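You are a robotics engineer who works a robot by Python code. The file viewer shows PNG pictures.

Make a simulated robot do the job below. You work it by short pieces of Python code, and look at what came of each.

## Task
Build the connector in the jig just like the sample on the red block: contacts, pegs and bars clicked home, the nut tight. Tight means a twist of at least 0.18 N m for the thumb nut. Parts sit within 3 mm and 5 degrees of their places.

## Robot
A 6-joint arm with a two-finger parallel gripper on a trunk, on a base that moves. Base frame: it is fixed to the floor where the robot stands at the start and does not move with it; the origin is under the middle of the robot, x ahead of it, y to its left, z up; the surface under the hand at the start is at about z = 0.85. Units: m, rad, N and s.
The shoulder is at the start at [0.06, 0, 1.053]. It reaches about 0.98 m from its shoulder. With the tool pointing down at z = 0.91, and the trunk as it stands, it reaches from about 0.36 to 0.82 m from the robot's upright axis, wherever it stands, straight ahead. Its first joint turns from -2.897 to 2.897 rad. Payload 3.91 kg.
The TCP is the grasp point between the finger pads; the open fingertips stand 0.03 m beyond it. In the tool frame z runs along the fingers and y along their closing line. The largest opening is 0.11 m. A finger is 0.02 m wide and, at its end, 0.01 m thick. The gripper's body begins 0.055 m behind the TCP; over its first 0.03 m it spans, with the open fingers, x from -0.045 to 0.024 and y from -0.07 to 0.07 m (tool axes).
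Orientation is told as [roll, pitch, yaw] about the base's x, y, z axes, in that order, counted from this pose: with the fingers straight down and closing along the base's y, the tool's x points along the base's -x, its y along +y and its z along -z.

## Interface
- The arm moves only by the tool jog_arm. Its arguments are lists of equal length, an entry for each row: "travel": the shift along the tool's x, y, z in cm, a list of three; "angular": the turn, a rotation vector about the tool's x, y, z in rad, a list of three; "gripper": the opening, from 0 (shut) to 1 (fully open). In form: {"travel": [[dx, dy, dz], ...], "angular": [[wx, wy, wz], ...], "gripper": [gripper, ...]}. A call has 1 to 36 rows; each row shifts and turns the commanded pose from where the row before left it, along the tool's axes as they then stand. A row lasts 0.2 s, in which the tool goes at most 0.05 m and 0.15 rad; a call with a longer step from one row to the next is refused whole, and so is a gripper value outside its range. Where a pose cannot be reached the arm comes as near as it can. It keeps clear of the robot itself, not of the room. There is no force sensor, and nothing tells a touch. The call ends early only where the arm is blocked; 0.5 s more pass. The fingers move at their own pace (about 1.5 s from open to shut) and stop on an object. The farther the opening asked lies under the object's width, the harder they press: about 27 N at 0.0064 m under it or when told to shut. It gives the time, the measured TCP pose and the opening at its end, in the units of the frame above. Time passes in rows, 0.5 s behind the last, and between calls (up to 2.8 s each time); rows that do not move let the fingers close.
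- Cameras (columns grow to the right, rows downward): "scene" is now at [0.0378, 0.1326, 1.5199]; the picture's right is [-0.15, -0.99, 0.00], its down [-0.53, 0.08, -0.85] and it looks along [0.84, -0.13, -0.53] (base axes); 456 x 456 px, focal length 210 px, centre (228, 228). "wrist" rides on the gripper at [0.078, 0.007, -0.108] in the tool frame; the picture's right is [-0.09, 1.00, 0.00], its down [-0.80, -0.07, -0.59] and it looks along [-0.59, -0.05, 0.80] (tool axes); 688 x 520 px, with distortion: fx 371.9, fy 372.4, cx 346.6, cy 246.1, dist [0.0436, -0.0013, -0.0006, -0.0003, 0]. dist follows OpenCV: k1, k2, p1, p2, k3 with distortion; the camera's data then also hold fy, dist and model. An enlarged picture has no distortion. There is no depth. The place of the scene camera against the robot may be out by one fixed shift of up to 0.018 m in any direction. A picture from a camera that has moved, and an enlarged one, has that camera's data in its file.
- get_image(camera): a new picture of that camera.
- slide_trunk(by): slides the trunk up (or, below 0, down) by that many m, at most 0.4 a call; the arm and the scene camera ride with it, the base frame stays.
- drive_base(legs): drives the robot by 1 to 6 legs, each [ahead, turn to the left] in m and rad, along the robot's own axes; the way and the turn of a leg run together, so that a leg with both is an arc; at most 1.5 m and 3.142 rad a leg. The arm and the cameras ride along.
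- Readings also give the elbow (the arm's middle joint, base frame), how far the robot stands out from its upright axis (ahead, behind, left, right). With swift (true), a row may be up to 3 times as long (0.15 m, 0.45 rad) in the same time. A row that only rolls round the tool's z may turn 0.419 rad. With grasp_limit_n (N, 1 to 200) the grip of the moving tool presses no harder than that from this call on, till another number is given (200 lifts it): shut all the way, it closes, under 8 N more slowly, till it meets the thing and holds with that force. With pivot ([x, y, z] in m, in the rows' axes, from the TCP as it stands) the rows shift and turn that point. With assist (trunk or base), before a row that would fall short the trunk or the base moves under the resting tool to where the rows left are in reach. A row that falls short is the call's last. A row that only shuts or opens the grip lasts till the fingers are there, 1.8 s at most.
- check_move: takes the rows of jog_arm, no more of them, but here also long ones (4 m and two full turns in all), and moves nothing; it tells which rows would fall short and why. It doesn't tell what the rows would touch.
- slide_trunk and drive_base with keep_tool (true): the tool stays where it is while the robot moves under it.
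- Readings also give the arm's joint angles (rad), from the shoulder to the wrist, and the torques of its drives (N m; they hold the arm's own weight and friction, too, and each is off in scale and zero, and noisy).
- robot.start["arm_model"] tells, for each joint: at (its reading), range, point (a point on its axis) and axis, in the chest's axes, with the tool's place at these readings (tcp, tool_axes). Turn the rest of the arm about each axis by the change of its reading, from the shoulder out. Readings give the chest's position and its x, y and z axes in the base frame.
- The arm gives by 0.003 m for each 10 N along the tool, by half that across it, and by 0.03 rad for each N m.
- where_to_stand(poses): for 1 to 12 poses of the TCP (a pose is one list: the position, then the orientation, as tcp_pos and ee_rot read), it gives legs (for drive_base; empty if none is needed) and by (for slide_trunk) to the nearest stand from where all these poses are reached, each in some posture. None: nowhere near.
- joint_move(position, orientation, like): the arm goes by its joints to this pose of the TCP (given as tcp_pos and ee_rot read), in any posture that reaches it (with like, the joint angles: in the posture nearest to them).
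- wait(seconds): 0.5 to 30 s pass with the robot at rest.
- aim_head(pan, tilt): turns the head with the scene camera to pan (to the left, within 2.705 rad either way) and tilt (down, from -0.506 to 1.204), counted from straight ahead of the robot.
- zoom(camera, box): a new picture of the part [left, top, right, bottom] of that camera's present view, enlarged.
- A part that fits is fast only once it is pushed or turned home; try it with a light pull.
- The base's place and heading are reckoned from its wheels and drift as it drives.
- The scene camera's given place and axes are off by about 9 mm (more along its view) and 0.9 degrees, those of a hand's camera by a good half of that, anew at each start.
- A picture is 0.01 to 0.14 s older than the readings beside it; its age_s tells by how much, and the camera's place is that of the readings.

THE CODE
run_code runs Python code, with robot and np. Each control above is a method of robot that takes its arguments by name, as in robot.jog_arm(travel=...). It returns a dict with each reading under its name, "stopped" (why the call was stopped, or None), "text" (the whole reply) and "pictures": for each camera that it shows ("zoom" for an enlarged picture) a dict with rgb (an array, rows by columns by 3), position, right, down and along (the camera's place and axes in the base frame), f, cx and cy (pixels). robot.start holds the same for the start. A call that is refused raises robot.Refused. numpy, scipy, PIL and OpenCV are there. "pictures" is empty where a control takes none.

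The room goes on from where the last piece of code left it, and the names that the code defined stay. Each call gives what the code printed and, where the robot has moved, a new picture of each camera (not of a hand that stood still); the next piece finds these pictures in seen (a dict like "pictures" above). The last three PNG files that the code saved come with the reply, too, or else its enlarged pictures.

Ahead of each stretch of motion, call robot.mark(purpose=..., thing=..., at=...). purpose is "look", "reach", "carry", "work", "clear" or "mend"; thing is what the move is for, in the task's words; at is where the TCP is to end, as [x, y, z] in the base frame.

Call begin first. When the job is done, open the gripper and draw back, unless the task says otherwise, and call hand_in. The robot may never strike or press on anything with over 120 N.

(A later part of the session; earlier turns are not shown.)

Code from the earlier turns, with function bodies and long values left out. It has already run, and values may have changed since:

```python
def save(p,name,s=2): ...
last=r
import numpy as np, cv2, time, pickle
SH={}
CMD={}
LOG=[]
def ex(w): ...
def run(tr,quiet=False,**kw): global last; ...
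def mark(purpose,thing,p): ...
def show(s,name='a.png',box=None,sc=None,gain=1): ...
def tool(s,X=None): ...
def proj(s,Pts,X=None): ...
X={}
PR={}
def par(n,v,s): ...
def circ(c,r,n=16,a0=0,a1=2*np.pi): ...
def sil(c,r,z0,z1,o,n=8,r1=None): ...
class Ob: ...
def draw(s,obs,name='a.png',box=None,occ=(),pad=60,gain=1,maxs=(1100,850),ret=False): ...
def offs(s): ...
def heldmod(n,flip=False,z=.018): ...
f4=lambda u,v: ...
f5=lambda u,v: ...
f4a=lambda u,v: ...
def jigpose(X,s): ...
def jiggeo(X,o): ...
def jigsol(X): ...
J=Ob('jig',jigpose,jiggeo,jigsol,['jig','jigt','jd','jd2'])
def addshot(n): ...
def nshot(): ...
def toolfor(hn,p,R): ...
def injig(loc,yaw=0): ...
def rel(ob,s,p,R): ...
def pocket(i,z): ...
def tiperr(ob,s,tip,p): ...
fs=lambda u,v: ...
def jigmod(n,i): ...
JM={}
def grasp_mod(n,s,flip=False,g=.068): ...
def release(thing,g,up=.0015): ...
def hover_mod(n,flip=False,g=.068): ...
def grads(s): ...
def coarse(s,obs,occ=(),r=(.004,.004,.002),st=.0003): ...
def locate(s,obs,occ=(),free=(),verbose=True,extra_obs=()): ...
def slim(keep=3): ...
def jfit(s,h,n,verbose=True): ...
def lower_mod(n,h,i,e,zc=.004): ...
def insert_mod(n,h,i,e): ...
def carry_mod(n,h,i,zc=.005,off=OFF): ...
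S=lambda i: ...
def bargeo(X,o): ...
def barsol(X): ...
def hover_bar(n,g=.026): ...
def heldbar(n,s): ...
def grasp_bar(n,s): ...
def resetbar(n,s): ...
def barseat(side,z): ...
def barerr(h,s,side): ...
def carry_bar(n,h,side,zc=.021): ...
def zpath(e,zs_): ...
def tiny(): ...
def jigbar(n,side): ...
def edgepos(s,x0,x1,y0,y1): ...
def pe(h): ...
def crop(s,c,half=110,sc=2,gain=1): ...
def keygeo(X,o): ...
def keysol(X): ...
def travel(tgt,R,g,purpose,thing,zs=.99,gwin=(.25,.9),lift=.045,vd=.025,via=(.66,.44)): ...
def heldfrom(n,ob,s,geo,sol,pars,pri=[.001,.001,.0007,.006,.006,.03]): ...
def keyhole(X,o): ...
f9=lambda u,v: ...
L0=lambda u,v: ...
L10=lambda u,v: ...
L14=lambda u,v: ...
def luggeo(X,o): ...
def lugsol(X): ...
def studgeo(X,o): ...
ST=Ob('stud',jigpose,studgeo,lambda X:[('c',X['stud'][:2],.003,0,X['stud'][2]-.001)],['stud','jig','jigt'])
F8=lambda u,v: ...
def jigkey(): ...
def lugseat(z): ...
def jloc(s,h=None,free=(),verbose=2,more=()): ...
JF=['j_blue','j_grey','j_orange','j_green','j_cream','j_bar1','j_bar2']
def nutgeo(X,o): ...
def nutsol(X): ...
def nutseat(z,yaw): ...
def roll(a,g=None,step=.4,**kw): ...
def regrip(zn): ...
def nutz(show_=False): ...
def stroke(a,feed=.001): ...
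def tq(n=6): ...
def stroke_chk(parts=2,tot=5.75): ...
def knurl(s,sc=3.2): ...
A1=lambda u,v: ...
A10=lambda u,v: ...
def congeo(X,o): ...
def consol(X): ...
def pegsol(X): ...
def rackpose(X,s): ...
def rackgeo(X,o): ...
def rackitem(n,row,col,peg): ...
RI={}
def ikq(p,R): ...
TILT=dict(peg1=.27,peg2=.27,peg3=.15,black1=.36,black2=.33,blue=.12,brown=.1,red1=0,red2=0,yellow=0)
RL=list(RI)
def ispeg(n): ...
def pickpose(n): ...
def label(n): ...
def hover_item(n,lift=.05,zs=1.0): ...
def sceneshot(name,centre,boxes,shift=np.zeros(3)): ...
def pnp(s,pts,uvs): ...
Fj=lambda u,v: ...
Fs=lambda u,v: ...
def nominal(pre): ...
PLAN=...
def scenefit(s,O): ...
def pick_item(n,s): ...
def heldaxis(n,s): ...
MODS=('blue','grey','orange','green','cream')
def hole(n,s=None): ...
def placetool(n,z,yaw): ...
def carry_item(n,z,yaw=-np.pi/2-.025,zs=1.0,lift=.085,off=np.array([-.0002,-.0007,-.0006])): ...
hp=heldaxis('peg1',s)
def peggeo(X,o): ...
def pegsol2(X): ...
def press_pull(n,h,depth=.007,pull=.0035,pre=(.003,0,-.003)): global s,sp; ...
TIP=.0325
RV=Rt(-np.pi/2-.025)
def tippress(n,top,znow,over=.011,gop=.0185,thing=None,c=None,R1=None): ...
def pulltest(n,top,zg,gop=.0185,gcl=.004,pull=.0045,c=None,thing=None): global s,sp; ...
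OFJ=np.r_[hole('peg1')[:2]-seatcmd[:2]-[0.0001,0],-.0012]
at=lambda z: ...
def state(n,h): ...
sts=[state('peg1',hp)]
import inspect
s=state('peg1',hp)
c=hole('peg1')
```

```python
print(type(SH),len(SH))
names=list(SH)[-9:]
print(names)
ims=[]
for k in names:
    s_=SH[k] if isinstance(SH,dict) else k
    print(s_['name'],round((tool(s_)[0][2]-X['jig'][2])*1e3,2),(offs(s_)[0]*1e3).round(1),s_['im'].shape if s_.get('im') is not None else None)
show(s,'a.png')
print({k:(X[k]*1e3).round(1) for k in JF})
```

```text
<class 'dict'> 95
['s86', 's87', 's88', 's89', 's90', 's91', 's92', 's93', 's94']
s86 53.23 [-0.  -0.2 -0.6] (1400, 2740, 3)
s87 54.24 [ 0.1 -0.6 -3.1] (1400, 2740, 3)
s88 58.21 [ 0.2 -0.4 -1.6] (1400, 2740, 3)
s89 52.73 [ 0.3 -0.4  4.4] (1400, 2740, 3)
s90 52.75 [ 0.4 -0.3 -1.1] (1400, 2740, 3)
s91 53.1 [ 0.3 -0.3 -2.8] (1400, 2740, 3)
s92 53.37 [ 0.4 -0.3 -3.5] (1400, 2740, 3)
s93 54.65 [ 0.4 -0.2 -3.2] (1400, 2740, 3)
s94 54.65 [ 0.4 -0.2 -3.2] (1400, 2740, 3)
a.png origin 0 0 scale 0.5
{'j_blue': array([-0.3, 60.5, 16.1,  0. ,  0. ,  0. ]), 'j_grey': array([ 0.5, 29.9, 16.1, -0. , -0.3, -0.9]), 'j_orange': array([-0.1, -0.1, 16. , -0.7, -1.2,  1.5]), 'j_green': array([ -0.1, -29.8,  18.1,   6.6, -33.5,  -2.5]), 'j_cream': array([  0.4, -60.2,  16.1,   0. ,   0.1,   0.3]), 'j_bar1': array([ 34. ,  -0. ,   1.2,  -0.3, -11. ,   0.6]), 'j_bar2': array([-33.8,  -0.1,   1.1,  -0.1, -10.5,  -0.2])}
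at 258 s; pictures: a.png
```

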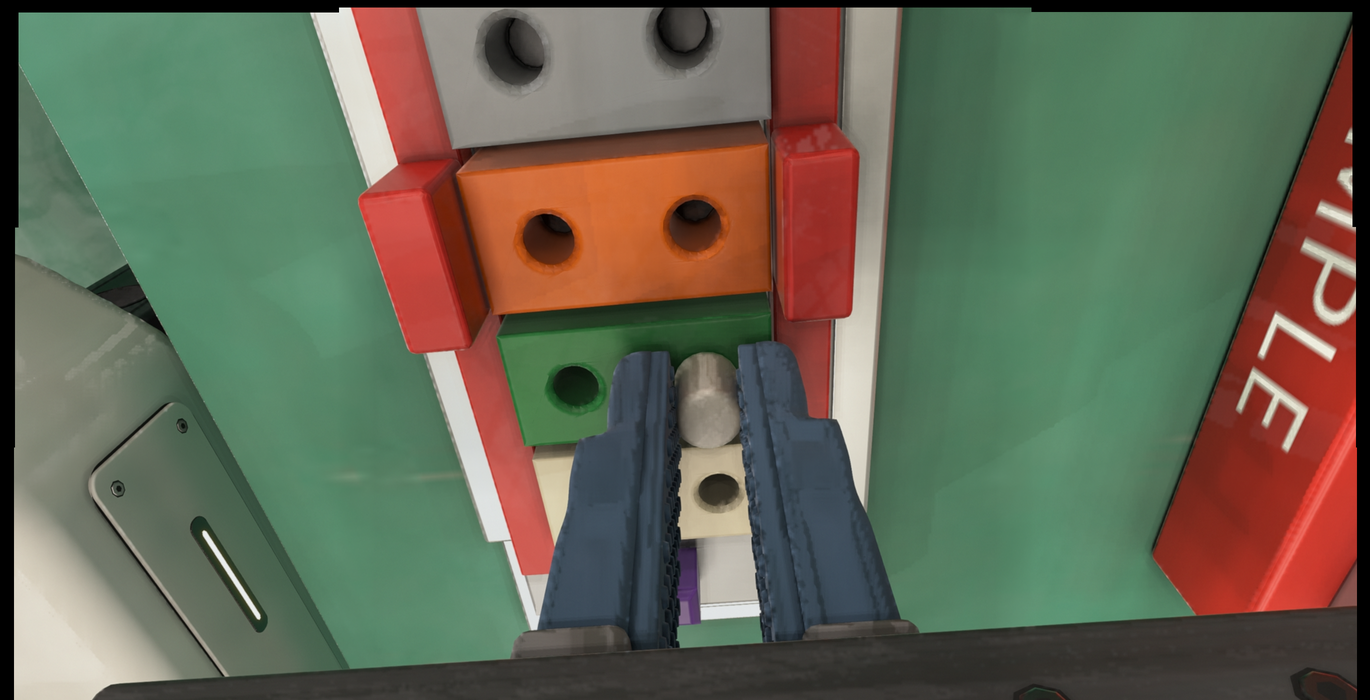

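```python
def ortho(s_,c,ex_,ey_,w=500,h=500,res=.00008):
    gx,gy=np.meshgrid((np.arange(w)-w/2)*res,(np.arange(h)-h/2)*res)
    P=c+gx[...,None]*np.array(ex_)+gy[...,None]*np.array(ey_)
    uv=proj(s_,P.reshape(-1,3))
    return uv
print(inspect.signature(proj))
c=hole('peg1');
ims=[crop(SH[k],np.array([c[0]-.005,c[1]+.008,X['jig'][2]+.0161]),330,.8,1.25)[0] for k in ['s89','s90','s91','s92','s93','s88']]
save(np.vstack([np.hstack(ims[:3]),np.hstack(ims[3:])]),'a.png',1)
for k in ['s86','s87','s88','s89','s90','s91','s92','s93']:
    s_=SH[k];m='j_green';keep=PR[m][1].copy();PR[m][1][2:5]=[.002,.03,.03]
    jloc(s_,hp,free=JF,verbose=False);PR[m][1][:]=keep
    z=(hp.pose(X,s_)[0]-hole('peg1'))[2];print(k,'tool z',round((tool(s_)[0][2]-X['jig'][2])*1e3,2),'defl',(offs(s_)[0]*1e3).round(1),'part over module',round(z*1e3,2),'module',(X[m][2:5]*1e3).round(1),'held',(X[hp.name][[0,2]]*1e3).round(1),'bar2',(X['j_bar2'][2]*1e3).round(1))
print(PR['j_green'],PR['j_bar2'])
```

```text
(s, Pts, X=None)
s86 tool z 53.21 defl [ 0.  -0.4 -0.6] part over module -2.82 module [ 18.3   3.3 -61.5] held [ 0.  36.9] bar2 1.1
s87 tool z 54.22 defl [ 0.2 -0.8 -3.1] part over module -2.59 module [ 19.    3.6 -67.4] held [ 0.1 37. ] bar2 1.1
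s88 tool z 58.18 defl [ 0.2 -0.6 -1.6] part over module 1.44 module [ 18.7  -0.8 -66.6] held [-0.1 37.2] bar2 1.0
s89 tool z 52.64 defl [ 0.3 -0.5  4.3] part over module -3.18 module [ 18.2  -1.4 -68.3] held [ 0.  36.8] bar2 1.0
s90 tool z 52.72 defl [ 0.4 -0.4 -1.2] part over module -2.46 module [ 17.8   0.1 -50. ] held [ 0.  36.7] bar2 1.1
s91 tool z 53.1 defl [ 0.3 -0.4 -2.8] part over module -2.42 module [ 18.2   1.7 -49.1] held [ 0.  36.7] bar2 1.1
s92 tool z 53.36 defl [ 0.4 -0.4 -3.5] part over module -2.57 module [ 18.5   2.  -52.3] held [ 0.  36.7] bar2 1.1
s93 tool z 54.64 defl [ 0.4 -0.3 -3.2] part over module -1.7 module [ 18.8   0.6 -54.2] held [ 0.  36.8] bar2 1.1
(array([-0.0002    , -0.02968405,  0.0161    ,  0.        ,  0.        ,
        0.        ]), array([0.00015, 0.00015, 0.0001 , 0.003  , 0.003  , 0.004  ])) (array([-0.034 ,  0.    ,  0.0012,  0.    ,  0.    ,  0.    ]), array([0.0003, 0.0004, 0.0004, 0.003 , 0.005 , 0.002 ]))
at 258 s; pictures: a.png
```

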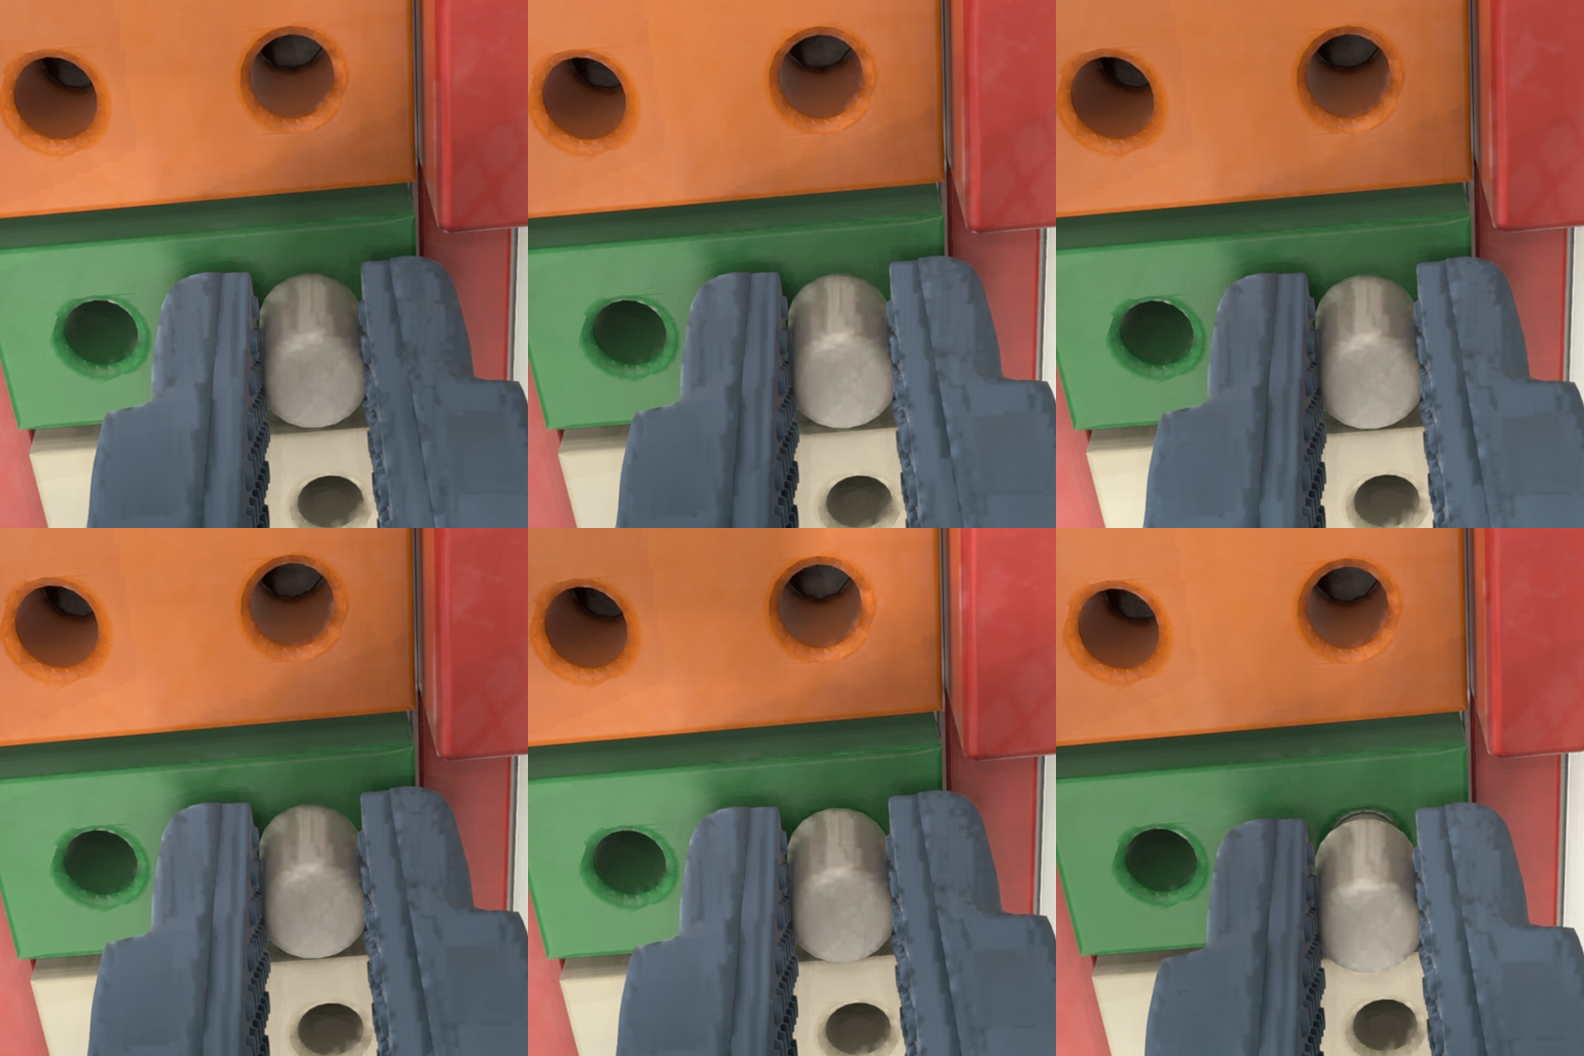

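```python
jp,jR=J.pose(X,s)
for k,s_ in SH.items():
    try:
        p,R=tool(s_);q=jR.T@(p-jp)
        if np.linalg.norm(q[:2])<.13: print(k,'jig xyz',(q*1e3).round(1),'defl',(offs(s_)[0]*1e3).round(1),'tilt',round(np.arccos(-R[2,2]),2),'t',s_.get('t'))
    except Exception as e: print(k,'err',e)
print(list(s.keys()))
print(len(LOG))
for L in LOG[-32:]:
    print(round(L['t'],1),'cmd z',round((L['cp'][2]-jp[2])*1e3,1),'meas z',round((L['p'][2]-jp[2])*1e3,1),'op',round(L['op']*1e3,1),'tau',np.round(L['tau'],2))
tiny()
```

```text
5 60.5 52. ] defl [ 0.2 -1.9 -1.4] tilt 0.01 t None
s7 jig xyz [ 0.6 61.3 43.8] defl [ 0.5 -1.9 -0.6] tilt 0.01 t None
s8 jig xyz [-0.3 61.1 34.8] defl [-0.1 -2.1  4.3] tilt 0.0 t None
s9 jig xyz [ 0.7 61.1 64. ] defl [ 0.9 -2.2 -0.5] tilt 0.0 t None
s12 jig xyz [ -0.6 -29.3  53.1] defl [-0.  -2.4 -1.1] tilt 0.0 t None
s13 jig xyz [ -0.5 -28.1  33.4] defl [-0.5 -2.3  0.3] tilt 0.01 t None
s16 jig xyz [-0.4  3.5 69.8] defl [-0.1 -0.3 -0.6] tilt 0.01 t None
s17 jig xyz [-0.1  0.3 52.6] defl [-0.1 -0.9 -0.5] tilt 0.01 t None
s18 jig xyz [-0.5  0.8 33.7] defl [-0.4 -1.   1.4] tilt 0.01 t None
s21 jig xyz [-0.1 30.2 70. ] defl [-0.1 -0.3  0.1] tilt 0.0 t None
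s22 jig xyz [-0.  29.  52.7] defl [-0.2 -0.8 -0.7] tilt 0.0 t None
s23 jig xyz [ 0.4 29.3 34.6] defl [ 0.  -1.6  0.6] tilt 0.01 t None
s26 jig xyz [ -0.7 -61.6  53.9] defl [-0.7 -1.1 -0.6] tilt 0.0 t None
s27 jig xyz [  0.2 -61.1  33. ] defl [-0.4 -1.6  1.2] tilt 0.01 t None
s30 jig xyz [33.5  0.1 68.4] defl [ 0.1 -2.3 -1.5] tilt 0.0 t None
s31 jig xyz [33.5  0.5 52.8] defl [-0.1 -2.6 -0.8] tilt 0.0 t None
s32 jig xyz [33.7  0.5 49. ] defl [-0.  -2.8  7. ] tilt 0.01 t None
s33 jig xyz [33.8  0.6 48.7] defl [ 0.1 -2.7 -4.2] tilt 0.0 t None
s36 jig xyz [-33.9  -0.3  70.7] defl [ 0.4 -3.5  0.1] tilt 0.01 t None
s37 jig xyz [-34.5   1.1  52.8] defl [-0.1 -3.6  0. ] tilt 0.01 t None
s38 jig xyz [-34.1   1.5  48.2] defl [ 0.4 -3.3  6.9] tilt 0.01 t None
s39 jig xyz [-34.4   1.5  51.6] defl [ 0.1 -3.3 -1.2] tilt 0.01 t None
s40 jig xyz [-34.4   1.9  61.9] defl [ 0.1 -2.8 -0.9] tilt 0.0 t None
s41 jig xyz [-34.1   1.5  48.1] defl [ 0.  -2.7  7.1] tilt 0.01 t None
s42 jig xyz [-34.1   1.9  50.9] defl [-0.  -2.3 -1.1] tilt 0.0 t None
s43 jig xyz [-34.1   2.6  52.4] defl [ 0.1 -1.1 -0.9] tilt 0.0 t None
s44 jig xyz [-34.    2.4  51.2] defl [ 0.1 -0.8  7.2] tilt 0.01 t None
s45 jig xyz [-34.    2.4  51.8] defl [ 0.1 -0.8 -4.2] tilt 0.01 t None
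s48 jig xyz [  0.3 -94.7  53.7] defl [ 0.6 -1.6 -1. ] tilt 0.01 t None
s49 jig xyz [ -0.4 -95.3  41.7] defl [ 0.4 -1.6  3.1] tilt 0.01 t None
s50 jig xyz [ -0.4 -95.6  38.9] defl [ 0.3 -1.3  2.2] tilt 0.02 t None
s51 jig xyz [ -0.4 -95.5  35.5] defl [ 0.2 -1.6  6.9] tilt 0.02 t None
s52 jig xyz [ -0.1 -95.7  35.8] defl [ 0.5 -1.8 -4.3] tilt 0.01 t None
s55 jig xyz [-10.7 112.   56.4] defl [-0.1 -1.4 -0.9] tilt 0.0 t None
s56 jig xyz [-10.9 112.6  46. ] defl [-0.6 -1.  -0.8] tilt 0.0 t None
s57 jig xyz [-10.9 112.6  36.3] defl [-0.9 -0.7  1.8] tilt 0.0 t None
s58 jig xyz [ -9.8 113.1  63.6] defl [0.2 0.3 0.1] tilt 0.0 t None
s61 jig xyz [ 22.  113.7  64.9] defl [ 1.8  0.5 -0.6] tilt 0.01 t None
s62 jig xyz [ 20.5 112.4  54.4] defl [ 1.7  0.5 -0.9] tilt 0.0 t None
s63 jig xyz [ 21.1 112.5  52.3] defl [1.9 0.6 1.5] tilt 0.0 t None
s64 jig xyz [ 20.6 112.6  51.1] defl [ 1.  -0.3  0.8] tilt 0.0 t None
s65 jig xyz [ 20.7 112.9  50. ] defl [ 1.1 -0.  -0.9] tilt 0.0 t None
s66 jig xyz [ 20.6 112.7  49.3] defl [ 1.1 -0.2 -0.9] tilt 0.0 t None
s67 jig xyz [ 20.8 112.9  48.6] defl [ 1.2  0.  -0.5] tilt 0.0 t None
s68 jig xyz [ 20.5 112.6  47.3] defl [ 0.9 -0.3 -1.2] tilt 0.0 t None
s69 jig xyz [ 20.1 111.   47.9] defl [ 0.5 -1.9 -0.3] tilt 0.0 t None
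s70 jig xyz [ 19.9 110.8  47.6] defl [ 0.3 -2.1 -0.6] tilt 0.0 t None
s71 jig xyz [ 19.8 110.9  47.3] defl [ 0.2 -2.  -0.9] tilt 0.0 t None
s74 jig xyz [ 13.5 -19.7  80.6] defl [-0.   0.  -0.6] tilt 0.27 t None
s75 jig xyz [ 14.6 -20.6  61.8] defl [ 0.5 -0.5  0.3] tilt 0.27 t None
s76 jig xyz [ 14.1 -20.3  52.5] defl [-0.  -0.2  4.5] tilt 0.27 t None
s77 jig xyz [ 14.1 -20.3  55.4] defl [-0.  -0.2 -3.1] tilt 0.27 t None
s78 jig xyz [ 14.  -20.3  49.6] defl [-0.1 -0.2  5.2] tilt 0.27 t None
s79 jig xyz [ 14.1 -20.4  55.8] defl [-0.  -0.3 -2.1] tilt 0.27 t None
s80 jig xyz [ 14.  -29.6  63.9] defl [ 0.2 -0.2 10.1] tilt 0.01 t None
s81 jig xyz [ 14.1 -29.2  51.7] defl [ 0.  -0.2 -1.5] tilt 0.0 t None
s82 jig xyz [ 14.1 -29.2  54.3] defl [-0.  -0.2 -3.3] tilt 0.0 t None
s83 jig xyz [ 14.5 -29.2  76.3] defl [ 0.7 -0.1 -1.9] tilt 0.0 t None
s84 jig xyz [ 13.2 -30.1  55.1] defl [ 0.4 -0.7  2. ] tilt 0.0 t None
s85 jig xyz [ 13.5 -30.6  63.8] defl [ 0.5 -1.2  9.4] tilt 0.01 t None
s86 jig xyz [ 13.  -29.8  53.2] defl [ 0.  -0.4 -0.6] tilt 0.0 t None
s87 jig xyz [ 13.1 -30.2  54.2] defl [ 0.2 -0.8 -3.1] tilt 0.0 t None
s88 jig xyz [ 13.1 -29.9  58.2] defl [ 0.2 -0.6 -1.6] tilt 0.0 t None
s89 jig xyz [ 13.1 -30.   52.7] defl [ 0.3 -0.5  4.3] tilt 0.01 t None
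s90 jig xyz [ 13.2 -29.9  52.7] defl [ 0.4 -0.4 -1.2] tilt 0.0 t None
s91 jig xyz [ 13.2 -29.9  53.1] defl [ 0.3 -0.4 -2.8] tilt 0.0 t None
s92 jig xyz [ 13.2 -29.9  53.4] defl [ 0.4 -0.4 -3.5] tilt 0.0 t None
s93 jig xyz [ 13.2 -29.8  54.7] defl [ 0.4 -0.3 -3.2] tilt 0.0 t None
s94 jig xyz [ 13.2 -29.8  54.7] defl [ 0.4 -0.2 -3.2] tilt 0.0 t None
['name', 'im', 'Rc', 'pc', 'p', 'Re', 'q', 'op', 'chest', 'R', 'd', 'cp', 'cR', 'gx', 'gy', 'g']
127
213.1 cmd z 49.1 meas z 47.0 op 24.8 tau [ -0.57 -15.6   -0.52  -6.89  -0.11  -0.11   0.21]
215.3 cmd z 48.3 meas z 47.1 op 24.9 tau [ -0.45 -14.9    0.29  -6.9   -0.15   0.06   0.22]
216.4 cmd z 48.3 meas z 46.6 op 24.6 tau [-1.300e-01 -1.459e+01 -3.000e-02 -7.030e+00  4.000e-02  2.000e-01
 -1.000e-02]
217.0 cmd z 48.3 meas z 47.8 op 24.4 tau [ -0.13 -15.12   0.    -6.78   0.09  -0.02   0.27]
217.4 cmd z 48.3 meas z 47.8 op 24.7 tau [-4.100e-01 -1.486e+01  2.200e-01 -6.700e+00  1.300e-01  1.000e-02
  3.500e-01]
218.0 cmd z 48.3 meas z 47.8 op 24.6 tau [ -0.2  -15.3   -0.13  -6.79   0.19   0.03   0.26]
218.6 cmd z 48.3 meas z 47.5 op 35.0 tau [ -0.26 -14.85   0.38  -6.9   -0.02   0.03   0.07]
223.9 cmd z 102.0 meas z 101.0 op 24.9 tau [ -0.8  -26.62   0.17  -9.5   -0.17  -0.33   0.05]
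225.7 cmd z 32.8 meas z 32.2 op 22.4 tau [ -0.26 -26.59   0.38 -10.05  -0.09  -0.26   0.  ]
226.2 cmd z 32.8 meas z 32.0 op 11.5 tau [ -0.7  -26.89   0.3   -9.28  -0.08  -0.2    0.08]
231.2 cmd z 81.2 meas z 80.5 op 11.5 tau [-1.150e+00 -1.252e+01  1.300e-01 -6.080e+00 -1.700e-01  1.800e-01
  1.000e-02]
232.5 cmd z 61.5 meas z 60.9 op 11.5 tau [ 4.900e-01 -1.245e+01 -1.400e-01 -6.210e+00 -3.900e-01  1.100e-01
 -1.000e-02]
233.6 cmd z 47.9 meas z 51.9 op 11.5 tau [-0.69 -8.23  0.08 -3.98  0.09 -0.86 -0.01]
234.6 cmd z 58.4 meas z 55.2 op 11.5 tau [ -0.31 -14.95   0.05  -7.1   -0.42   0.49   0.06]
236.1 cmd z 62.4 meas z 61.2 op 11.5 tau [ -0.47 -11.92   0.28  -5.89  -0.22  -0.08   0.08]
237.2 cmd z 44.4 meas z 50.2 op 11.5 tau [-1.12 -6.47  0.38 -3.23  0.35 -1.17  0.03]
238.2 cmd z 57.9 meas z 55.6 op 11.5 tau [ -0.56 -13.61   0.07  -6.8   -0.38   0.5    0.06]
238.5 cmd z 56.4 meas z 55.6 op 11.5 tau [ -0.73 -12.31  -0.24  -6.77  -0.25   0.18   0.09]
241.7 cmd z 53.8 meas z 64.4 op 0.2 tau [-0.82 -0.57  0.03  0.3   0.04 -0.73  0.04]
244.2 cmd z 53.1 meas z 52.0 op 11.6 tau [ -0.06 -11.02   0.06  -6.65  -0.07  -0.09   0.03]
245.0 cmd z 57.6 meas z 54.4 op 11.6 tau [ -0.42 -13.32   0.55  -7.73  -0.05  -0.1    0.  ]
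246.0 cmd z 78.1 meas z 76.4 op 11.6 tau [ -0.77 -10.27   0.39  -6.59  -0.07   0.05   0.05]
247.9 cmd z 53.1 meas z 54.5 op 11.6 tau [-0.22 -8.78  0.3  -4.57 -0.09 -0.04  0.13]
250.5 cmd z 54.4 meas z 63.8 op 0.0 tau [-0.99 -1.36  0.44  0.92  0.25  0.03  0.04]
252.7 cmd z 53.8 meas z 52.7 op 11.5 tau [ -0.71 -11.35  -0.06  -4.76   0.05   0.22   0.07]
253.4 cmd z 57.3 meas z 54.1 op 11.5 tau [ 2.800e-01 -1.292e+01  9.000e-02 -7.440e+00 -2.200e-01  2.400e-01
 -1.000e-02]
254.1 cmd z 59.8 meas z 59.4 op 11.5 tau [-1.700e-01 -1.195e+01  5.000e-02 -7.710e+00 -1.300e-01 -1.000e-02
  1.000e-02]
256.5 cmd z 48.4 meas z 52.7 op 11.5 tau [-0.27 -6.78 -0.02 -2.76  0.03  0.02 -0.01]
257.0 cmd z 53.9 meas z 52.8 op 11.5 tau [ -0.42 -10.     0.41  -5.13   0.07  -0.11  -0.01]
257.3 cmd z 55.9 meas z 51.6 op 11.5 tau [ -0.42 -11.95   0.22  -6.63  -0.03  -0.06   0.  ]
257.6 cmd z 56.9 meas z 51.6 op 11.5 tau [ -0.51 -13.15  -0.05  -7.11  -0.05   0.03   0.06]
258.2 cmd z 57.9 meas z 55.5 op 11.5 tau [-5.000e-01 -1.351e+01  2.800e-01 -8.140e+00  1.000e-02 -1.100e-01
  2.000e-02]
at 258 s; pictures: t.png
```

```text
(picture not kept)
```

```python
c=hole('peg1');print(CMD['p'],c)
p0=CMD['p'].copy();R_=CMD['R'];g=CMD['g']
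seatcmd=p0-[0,0,.004]   # no-load command with the peg seated
mark('mend','white peg',seatcmd)
run([(seatcmd+[0,0,z],R_,g) for z in (.012,.022,.024,.014,.006,.001,-.003,-.0058,-.0058)])
sp=nshot();jloc(sp,hp,free=JF,verbose=False);print('press',(tool(sp)[0][2]-X['jig'][2])*1e3,(offs(sp)[0]*1e3).round(1),X[hp.name].round(4))
mark('work','white peg',seatcmd+[0,0,.0013])
run([(seatcmd+[0,0,z],R_,g) for z in (-.002,.0013,.0013)])
s=nshot();jloc(s,hp,free=JF,verbose=False);print('pull',(tool(s)[0][2]-X['jig'][2])*1e3,(offs(s)[0]*1e3).round(1),X[hp.name].round(4))
save(np.hstack([crop(sp,c,200,1.5,1.2)[0],crop(s,c,200,1.5,1.2)[0]]),'a.png',1);slim()
```

```text
[0.58424702 0.59229889 0.93366655] [0.58482796 0.59225262 0.89531652]
t 260.0 p [0.5848 0.5905 0.9273] err mm [ 0.5 -1.8  3.4] mrad [ 2. -7.  1.] op 0.0115 q [-0.616, 0.216, 0.0, 2.409, -0.003, 0.515, 2.21] tau [-0.14, -6.71, 0.11, -2.69, -0.1, 0.08, 0.04]
press 52.46761414637635 [ 0.3 -0.3  4.4] [-0.0001 -0.0001  0.0367  0.0001 -0.0016  0.    ]
t 260.7 p [0.5846 0.5914 0.9287] err mm [ 0.4 -0.9 -2.3] mrad [ 1. -5.  1.] op 0.0115 q [-0.616, 0.211, 0.0, 2.409, -0.005, 0.52, 2.21] tau [-0.2, -11.91, 0.29, -6.66, 0.02, 0.16, -0.02]
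pull 52.80331760868084 [ 0.3 -0.2 -2.4] [-0.0002 -0.0001  0.0367  0.0003 -0.0017  0.    ]
at 261 s; pictures: scene, wrist, a.png
```

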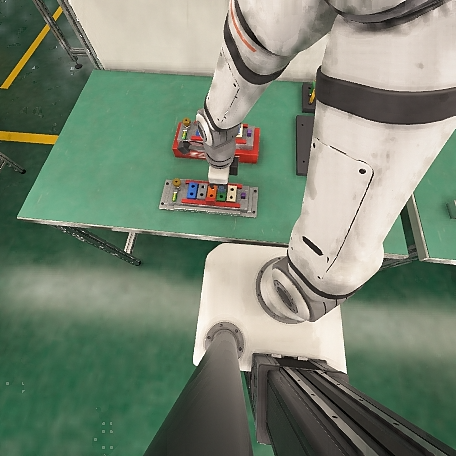

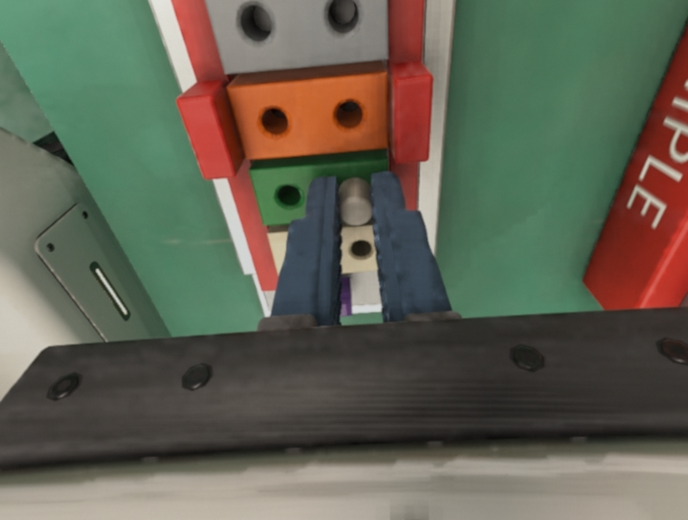

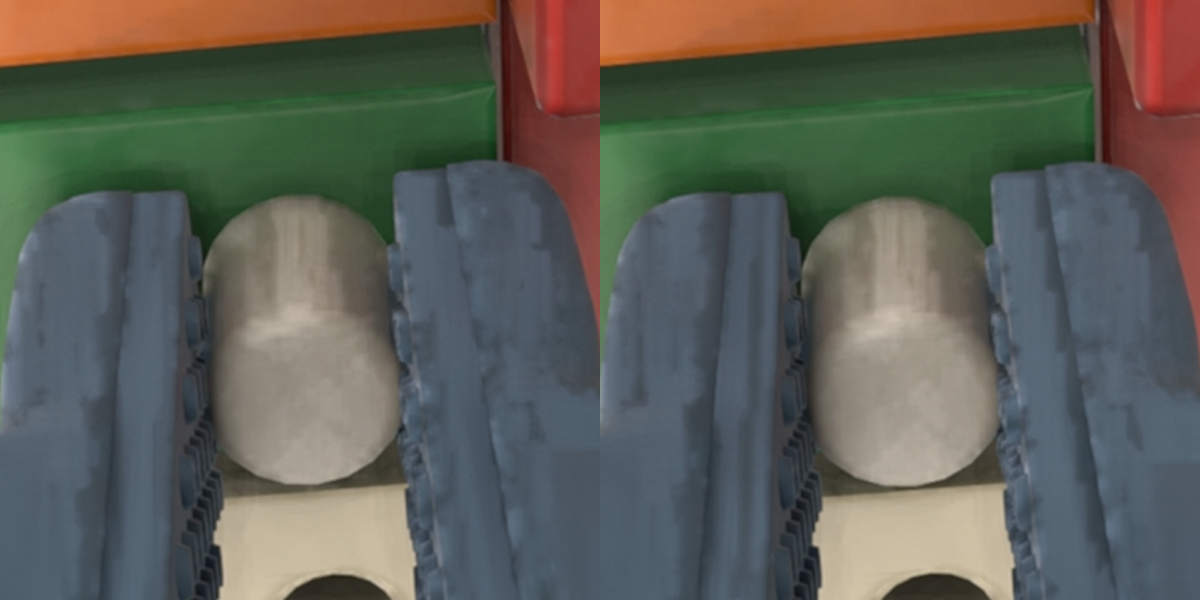

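```python
release('white peg',.02,up=-.0015)
n='peg2';s=hover_item(n)
```

```text
t 266.4 p [1.0808 0.2568 0.9773] err mm [ 1.8  1.  -0.5] mrad [ 4.  2. -1.] op 0.0231 q [0.159, 1.047, 0.0, 0.75, -0.07, 1.087, 0.262] tau [-0.38, -27.25, 0.61, -9.59, -0.1, -0.3, 0.04]
r [115.1 104.9   1.9   1.2] d [-0.4  1.2  0.3 -0.  -1.2  2. ]
a.png origin 700 100 scale 0.571
at 266 s; pictures: scene, wrist, a.png
```

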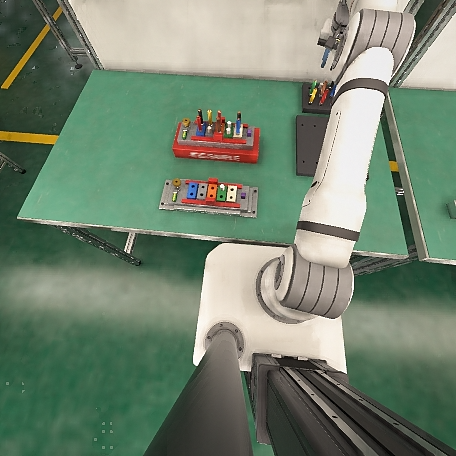

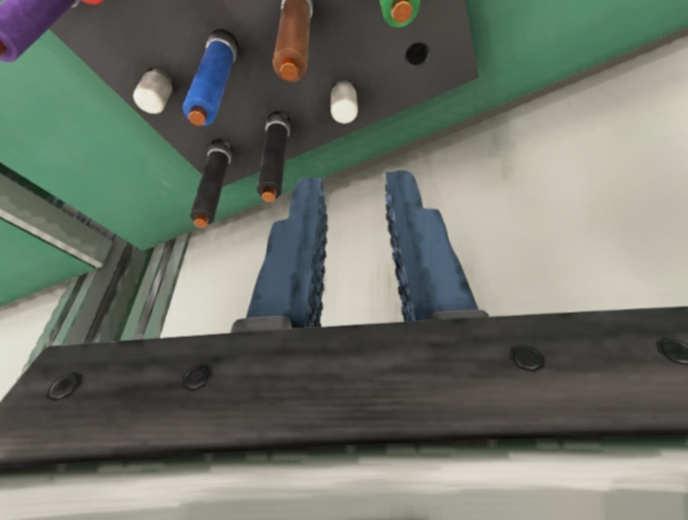

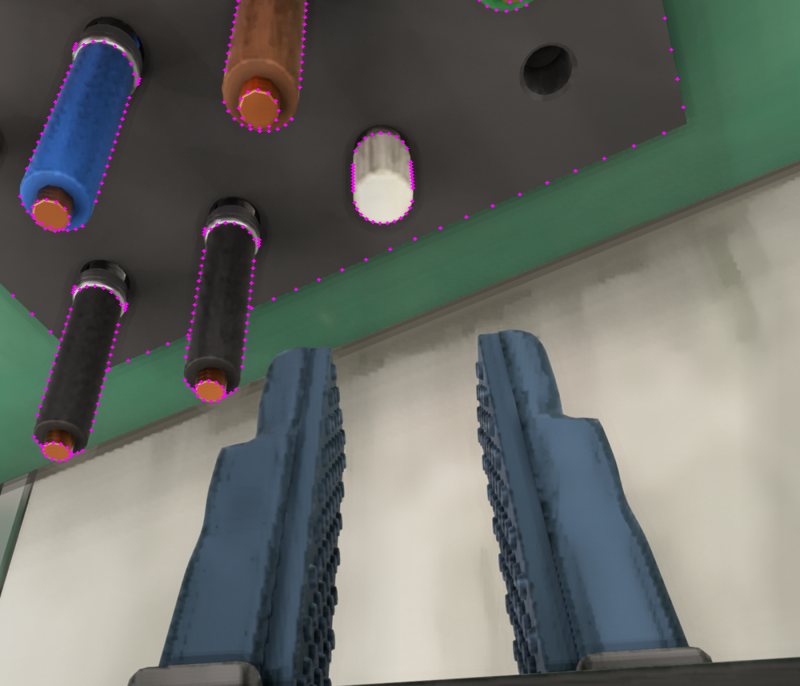

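```python
s,_=pick_item(n,s)
h=heldaxis(n,s);h.geo=peggeo;h.solids=pegsol2
print(X['h_'+n].round(4),last['opening'])
```

```text
t 268.0 p [1.0785 0.2529 0.9076] err mm [ 0.5 -0.4 -1.2] mrad [-2. -2.  2.] op 0.0219 q [0.164, 1.093, 0.0, 0.85, -0.079, 0.932, 0.264] tau [-0.34, -27.54, -0.03, -9.31, -0.12, -0.23, 0.05]
t 268.9 p [1.0777 0.2544 0.9085] err mm [-0.3  1.1 -0.3] mrad [-2. -2.  2.] op 0.0117 q [0.162, 1.091, 0.0, 0.852, -0.077, 0.932, 0.262] tau [-0.02, -26.58, 0.58, -10.35, -0.33, -0.21, 0.0]
held [ 0.0009  0.0012  0.0379 -0.0512  0.2757 -0.3524] off [-0.2  0.6 -0.8]
a.png origin 1000 450 scale 0.875
[ 9.000e-04 -1.000e-04  3.790e-02  0.000e+00  2.789e-01  0.000e+00] 0.0117
at 269 s; pictures: scene, wrist, a.png
```

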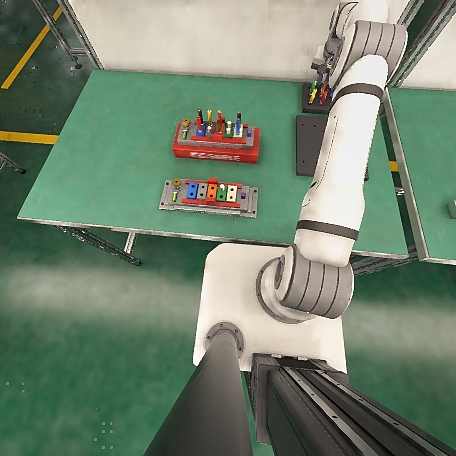

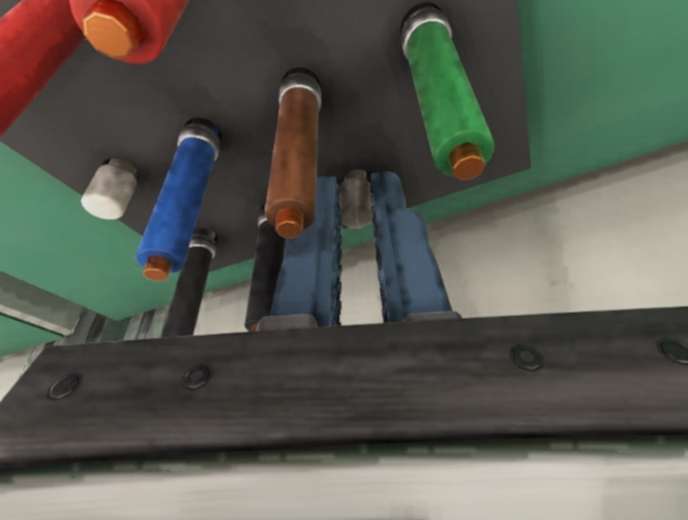

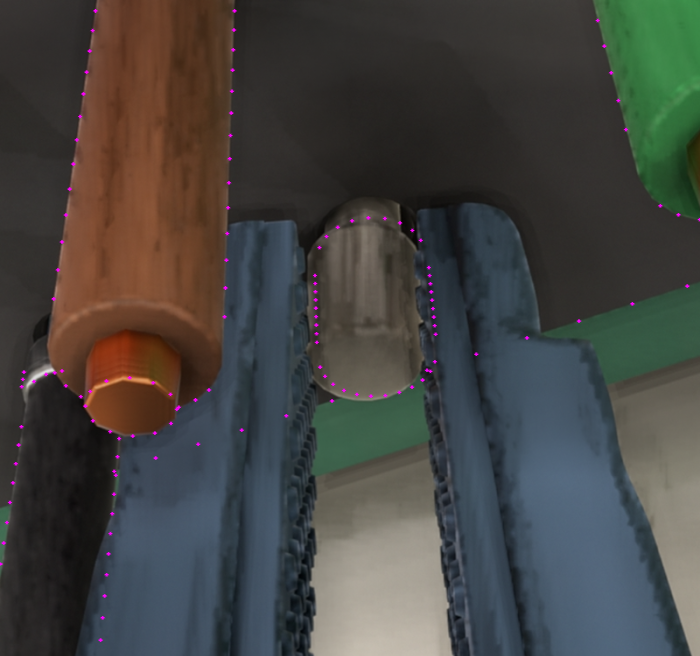

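```python
s=carry_item(n,.027)
jloc(s,h,free=JF,verbose=False);print('held',X['h_'+n].round(4),'off',(offs(s)[0]*1e3).round(1))
e=tiperr(h,s,[0,0,-X['stem'][1]],hole(n));e0=tiperr(h,s,[0,0,0],hole(n))
print('axis',h.pose(X,s)[1][:,2].round(3))
draw(s,[h,J]+list(JM.values()),'a.png',box=(1000,450,1800,1200),maxs=(800,800));slim()
```

```text
t 274.0 p [0.5586 0.6014 0.9532] err mm [ 0.4 -1.4 -3. ] mrad [1. 3. 3.] op 0.0117 q [-0.806, 0.216, 0.0, 2.323, -0.257, 0.826, 2.587] tau [-0.79, -10.74, -0.2, -6.46, -0.11, 0.18, 0.07]
held [ 6.000e-04  2.000e-04  3.800e-02 -1.660e-02  2.822e-01  0.000e+00] off [-0.2 -0.2 -1.6]
tip err mm [0.84 0.24 8.34]
tip err mm [ 0.57  0.17 25.91]
axis [-0.015 -0.004  1.   ]
a.png origin 1000 450 scale 1.0
at 274 s; pictures: scene, wrist, a.png
```

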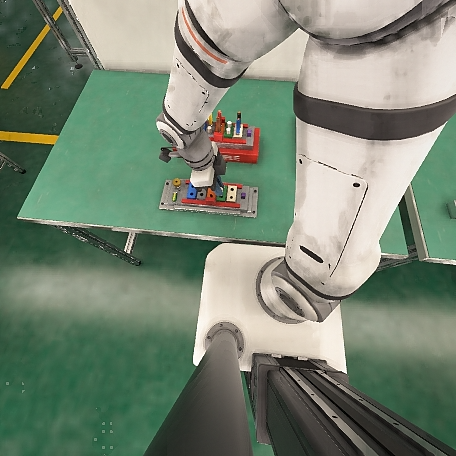

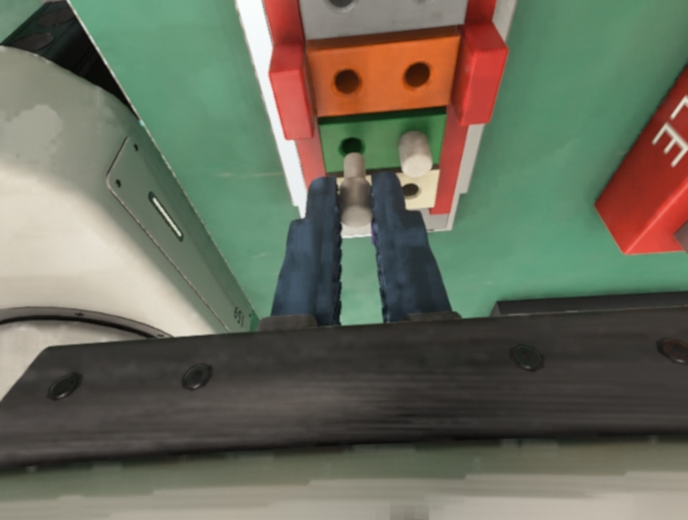

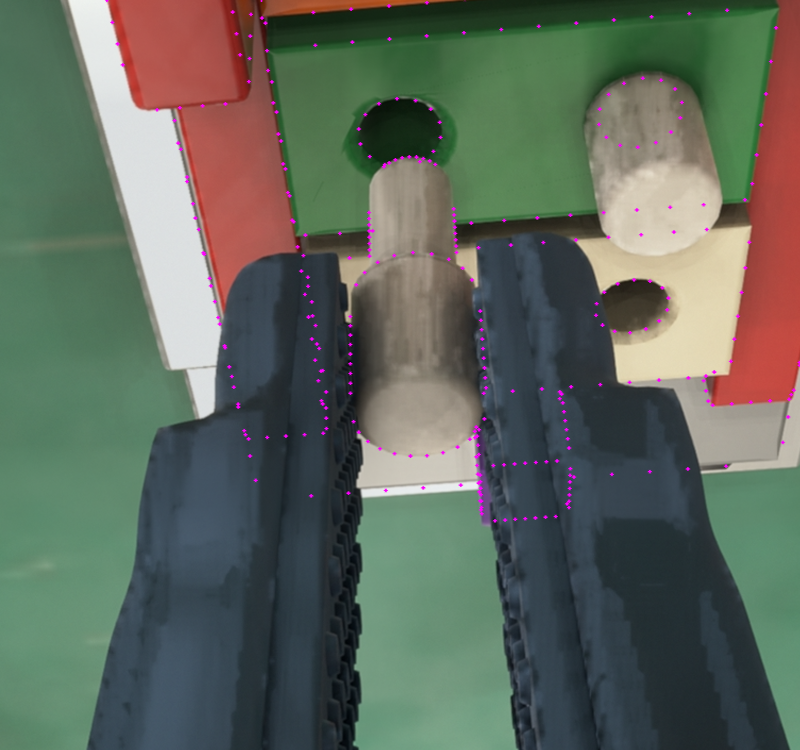

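```python
def insert(n,h,e,zseat=0.,pre=(.018,.010,.004,0,-.003),depth=.006,pull=.0012):
    global seatcmd,s,sp
    seatcmd=CMD['p']-e+[0,0,zseat]
    R_=CMD['R'];g=CMD['g'];mark('work',label(n),seatcmd)
    run([(seatcmd+[0,0,z],R_,g) for z in tuple(pre)+(-depth,-depth)])
    sp=nshot();jloc(sp,h,free=JF,verbose=False);a=tiperr(h,sp,[0,0,0],hole(n));ha=X['h_'+n].copy()
    dz=offs(sp)[0][2];print('press defl',(offs(sp)[0]*1e3).round(1),'held',ha.round(4))
    neutral=CMD['p']+[0,0,dz+.001]
    if pull is None:
        c=h.pose(X,sp)[0];save(crop(sp,c,200,1.8,1.2)[0],'a.png',1);s=sp;return neutral
    mark('work',label(n),neutral+[0,0,pull])
    run([(neutral+[0,0,z],R_,g) for z in(-.002,pull,pull)])
    s=nshot();jloc(s,h,free=JF,verbose=False);b=tiperr(h,s,[0,0,0],hole(n))
    print('held',X['h_'+n].round(4));print('tool rise',round((tool(s)[0]-tool(sp)[0])[2]*1e3,2),'pull defl',(offs(s)[0]*1e3).round(1))
    c=h.pose(X,s)[0];save(np.hstack([crop(sp,c,160,1.6,1.2)[0],crop(s,c,160,1.6,1.2)[0]]),'a.png',1);slim()
    return neutral
neutral=insert(n,h,np.r_[(e[:2]+e0[:2])/2,e0[2]+.0005],pre=(.021,.014,.007,.002,-.002))
```

```text
t 275.5 p [0.5574 0.6015 0.9263] err mm [-0.1 -1.1  2.5] mrad [-2.  0.  4.] op 0.0116 q [-0.806, 0.284, 0.0, 2.34, -0.283, 0.745, 2.623] tau [-0.59, -8.13, 0.3, -3.59, 0.2, -0.55, 0.05]
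tip err mm [ 0.11 -0.32 -1.29]
press defl [0.7 0.3 2.8] held [-1.000e-04 -1.000e-04  3.740e-02  4.000e-04  2.822e-01 -0.000e+00]
t 276.2 p [0.5566 0.6015 0.9277] err mm [-0.9 -1.1 -1.1] mrad [-1. -1.  5.] op 0.0116 q [-0.808, 0.279, 0.0, 2.344, -0.279, 0.744, 2.621] tau [-0.22, -11.02, -0.31, -4.43, 0.12, 0.29, 0.01]
tip err mm [-0.07 -0.57 -0.92]
held [-1.000e-04 -0.000e+00  3.740e-02  8.000e-04  2.824e-01 -0.000e+00]
tool rise 0.25 pull defl [ 0.2  0.2 -2. ]
at 276 s; pictures: scene, wrist, a.png
```

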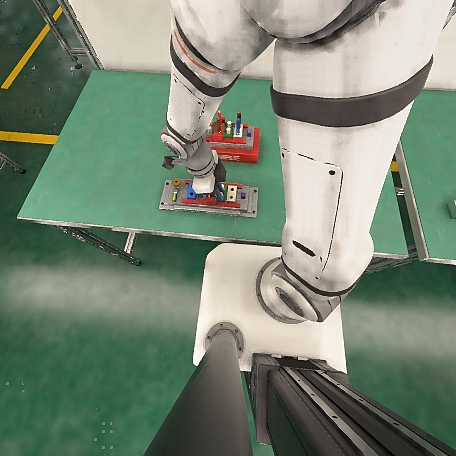

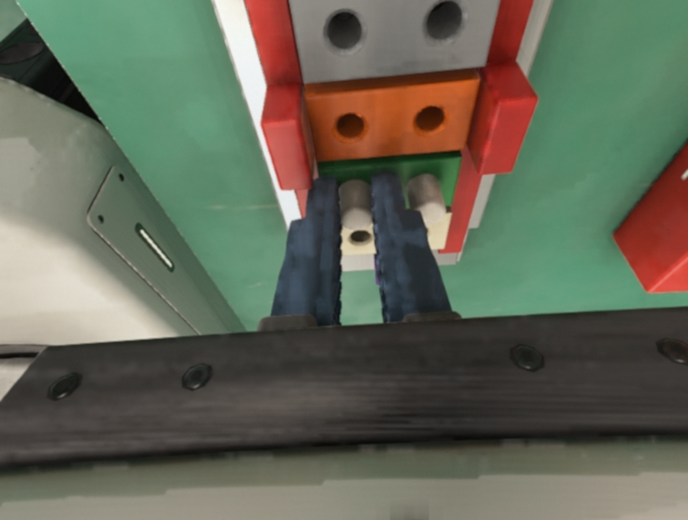

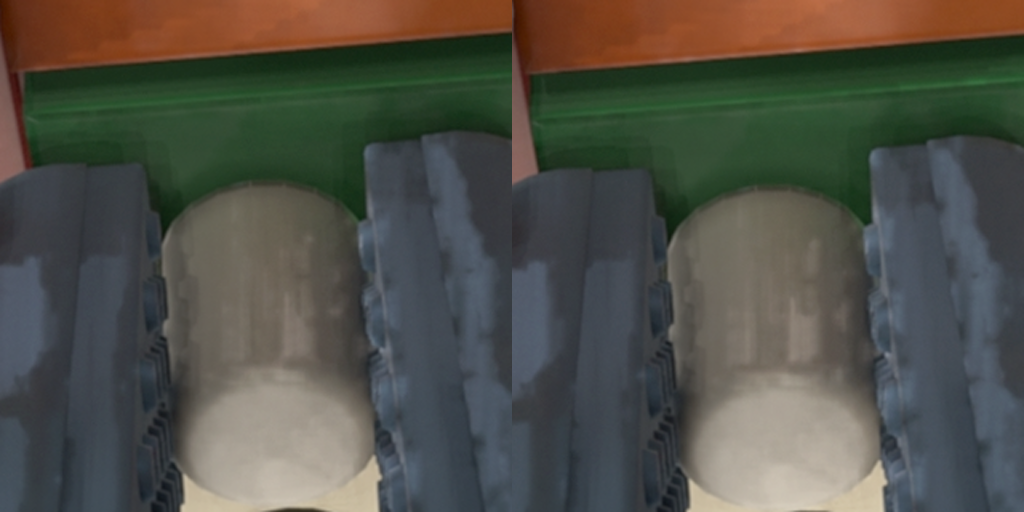

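```python
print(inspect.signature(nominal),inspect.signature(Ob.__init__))
OJ2,mkw=nominal('w_')
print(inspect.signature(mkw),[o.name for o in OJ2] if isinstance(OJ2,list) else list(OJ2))
o=JM['green'];print(o.__dict__)
print(h.__dict__)
import dis
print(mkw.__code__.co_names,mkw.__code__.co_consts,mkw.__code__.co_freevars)
tiny()
```

```text
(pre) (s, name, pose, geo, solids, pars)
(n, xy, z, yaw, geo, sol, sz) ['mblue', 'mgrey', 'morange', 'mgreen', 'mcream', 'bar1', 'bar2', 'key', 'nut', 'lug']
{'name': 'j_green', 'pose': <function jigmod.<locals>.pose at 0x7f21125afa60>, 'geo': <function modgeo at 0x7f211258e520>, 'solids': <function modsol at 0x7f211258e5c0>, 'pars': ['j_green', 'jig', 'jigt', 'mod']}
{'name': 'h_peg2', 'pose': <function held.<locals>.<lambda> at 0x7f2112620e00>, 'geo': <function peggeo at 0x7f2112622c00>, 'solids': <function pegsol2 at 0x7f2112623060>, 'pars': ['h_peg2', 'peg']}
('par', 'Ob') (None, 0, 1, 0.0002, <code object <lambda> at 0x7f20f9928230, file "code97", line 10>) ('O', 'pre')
at 276 s; pictures: t.png
```

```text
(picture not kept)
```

```python
PI={}
def placed(n):
    k='p_'+n;i,sg=PLAN[n]
    par(k,[0,0,0. if ispeg(n) else .002,0,0],[.0003,.0003,.003,.01,.01])
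    def pose(X,s_,k=k,n=n):
        p,R=JM[MODS[PLAN[n][0]]].pose(X,s_)
        q=p+R@(np.array([PLAN[n][1]*X['mod'][3],0,0])+X[k][:3])
        return q,R@ex(np.r_[X[k][3:5],0])
    PI[n]=Ob(k,pose,RI[n].geo if not ispeg(n) else peghead,consol if not ispeg(n) else pegsol2,[k,'j_'+MODS[i],'jig','jigt','mod','peg' if ispeg(n) else 'con'])
    return PI[n]
def peghead(X,o):
    r,h_,rt=X['peg'];a=np.arctan2(o[1],o[0])
    return sil((0,0),r,.002,h_-.002,o,9)+[circ((0,0,h_),rt,12,a+1.7,a+2*np.pi-1.7+.2),circ((0,0,0),r-.0003,9,a-1.2,a+1.5)]
print(X['mod'],hole('peg2'),JM['green'].pose(X,s)[0])
a=placed('peg1');b=placed('peg2')
print(a.pose(X,s)[0]-hole('peg1'),b.pose(X,s)[0]-hole('peg2'))
for s_ in (sp,s):
    locate(s_,[J,ST]+list(JM.values())+[a,b],free=['p_peg1','p_peg2']+list(JF),verbose=False)
    print((X['p_peg1']*1e3).round(1),(X['p_peg2']*1e3).round(1),(X['j_green']*1e3).round(1))
draw(s,[a,b,J]+list(JM.values()),'a.png',box=(1150,500,1900,1000),maxs=(1200,800))
```

```text
[0.0260961  0.05405833 0.03185691 0.02702021 0.00467491 0.00108368] [0.55751036 0.59290459 0.8918595 ] [0.57101745 0.59262167 0.89181996]
[-1.29411677e-02  2.72971847e-02  6.71512852e-05] [ 1.29411677e-02 -2.72971847e-02 -6.71512852e-05]
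[ 0.   0.  -0.2 -0.5 -0.1] [0. 0. 0. 0. 0.] [ -0.1 -29.4  16.   -0.3  -1.1  -0.6]
[ 0.  -0.1 -0.2  1.1  0.2] [0. 0. 0. 0. 0.] [ -0.4 -29.5  16.   -0.3   0.6  -0.2]
a.png origin 1150 500 scale 1.6
at 276 s; pictures: a.png
```

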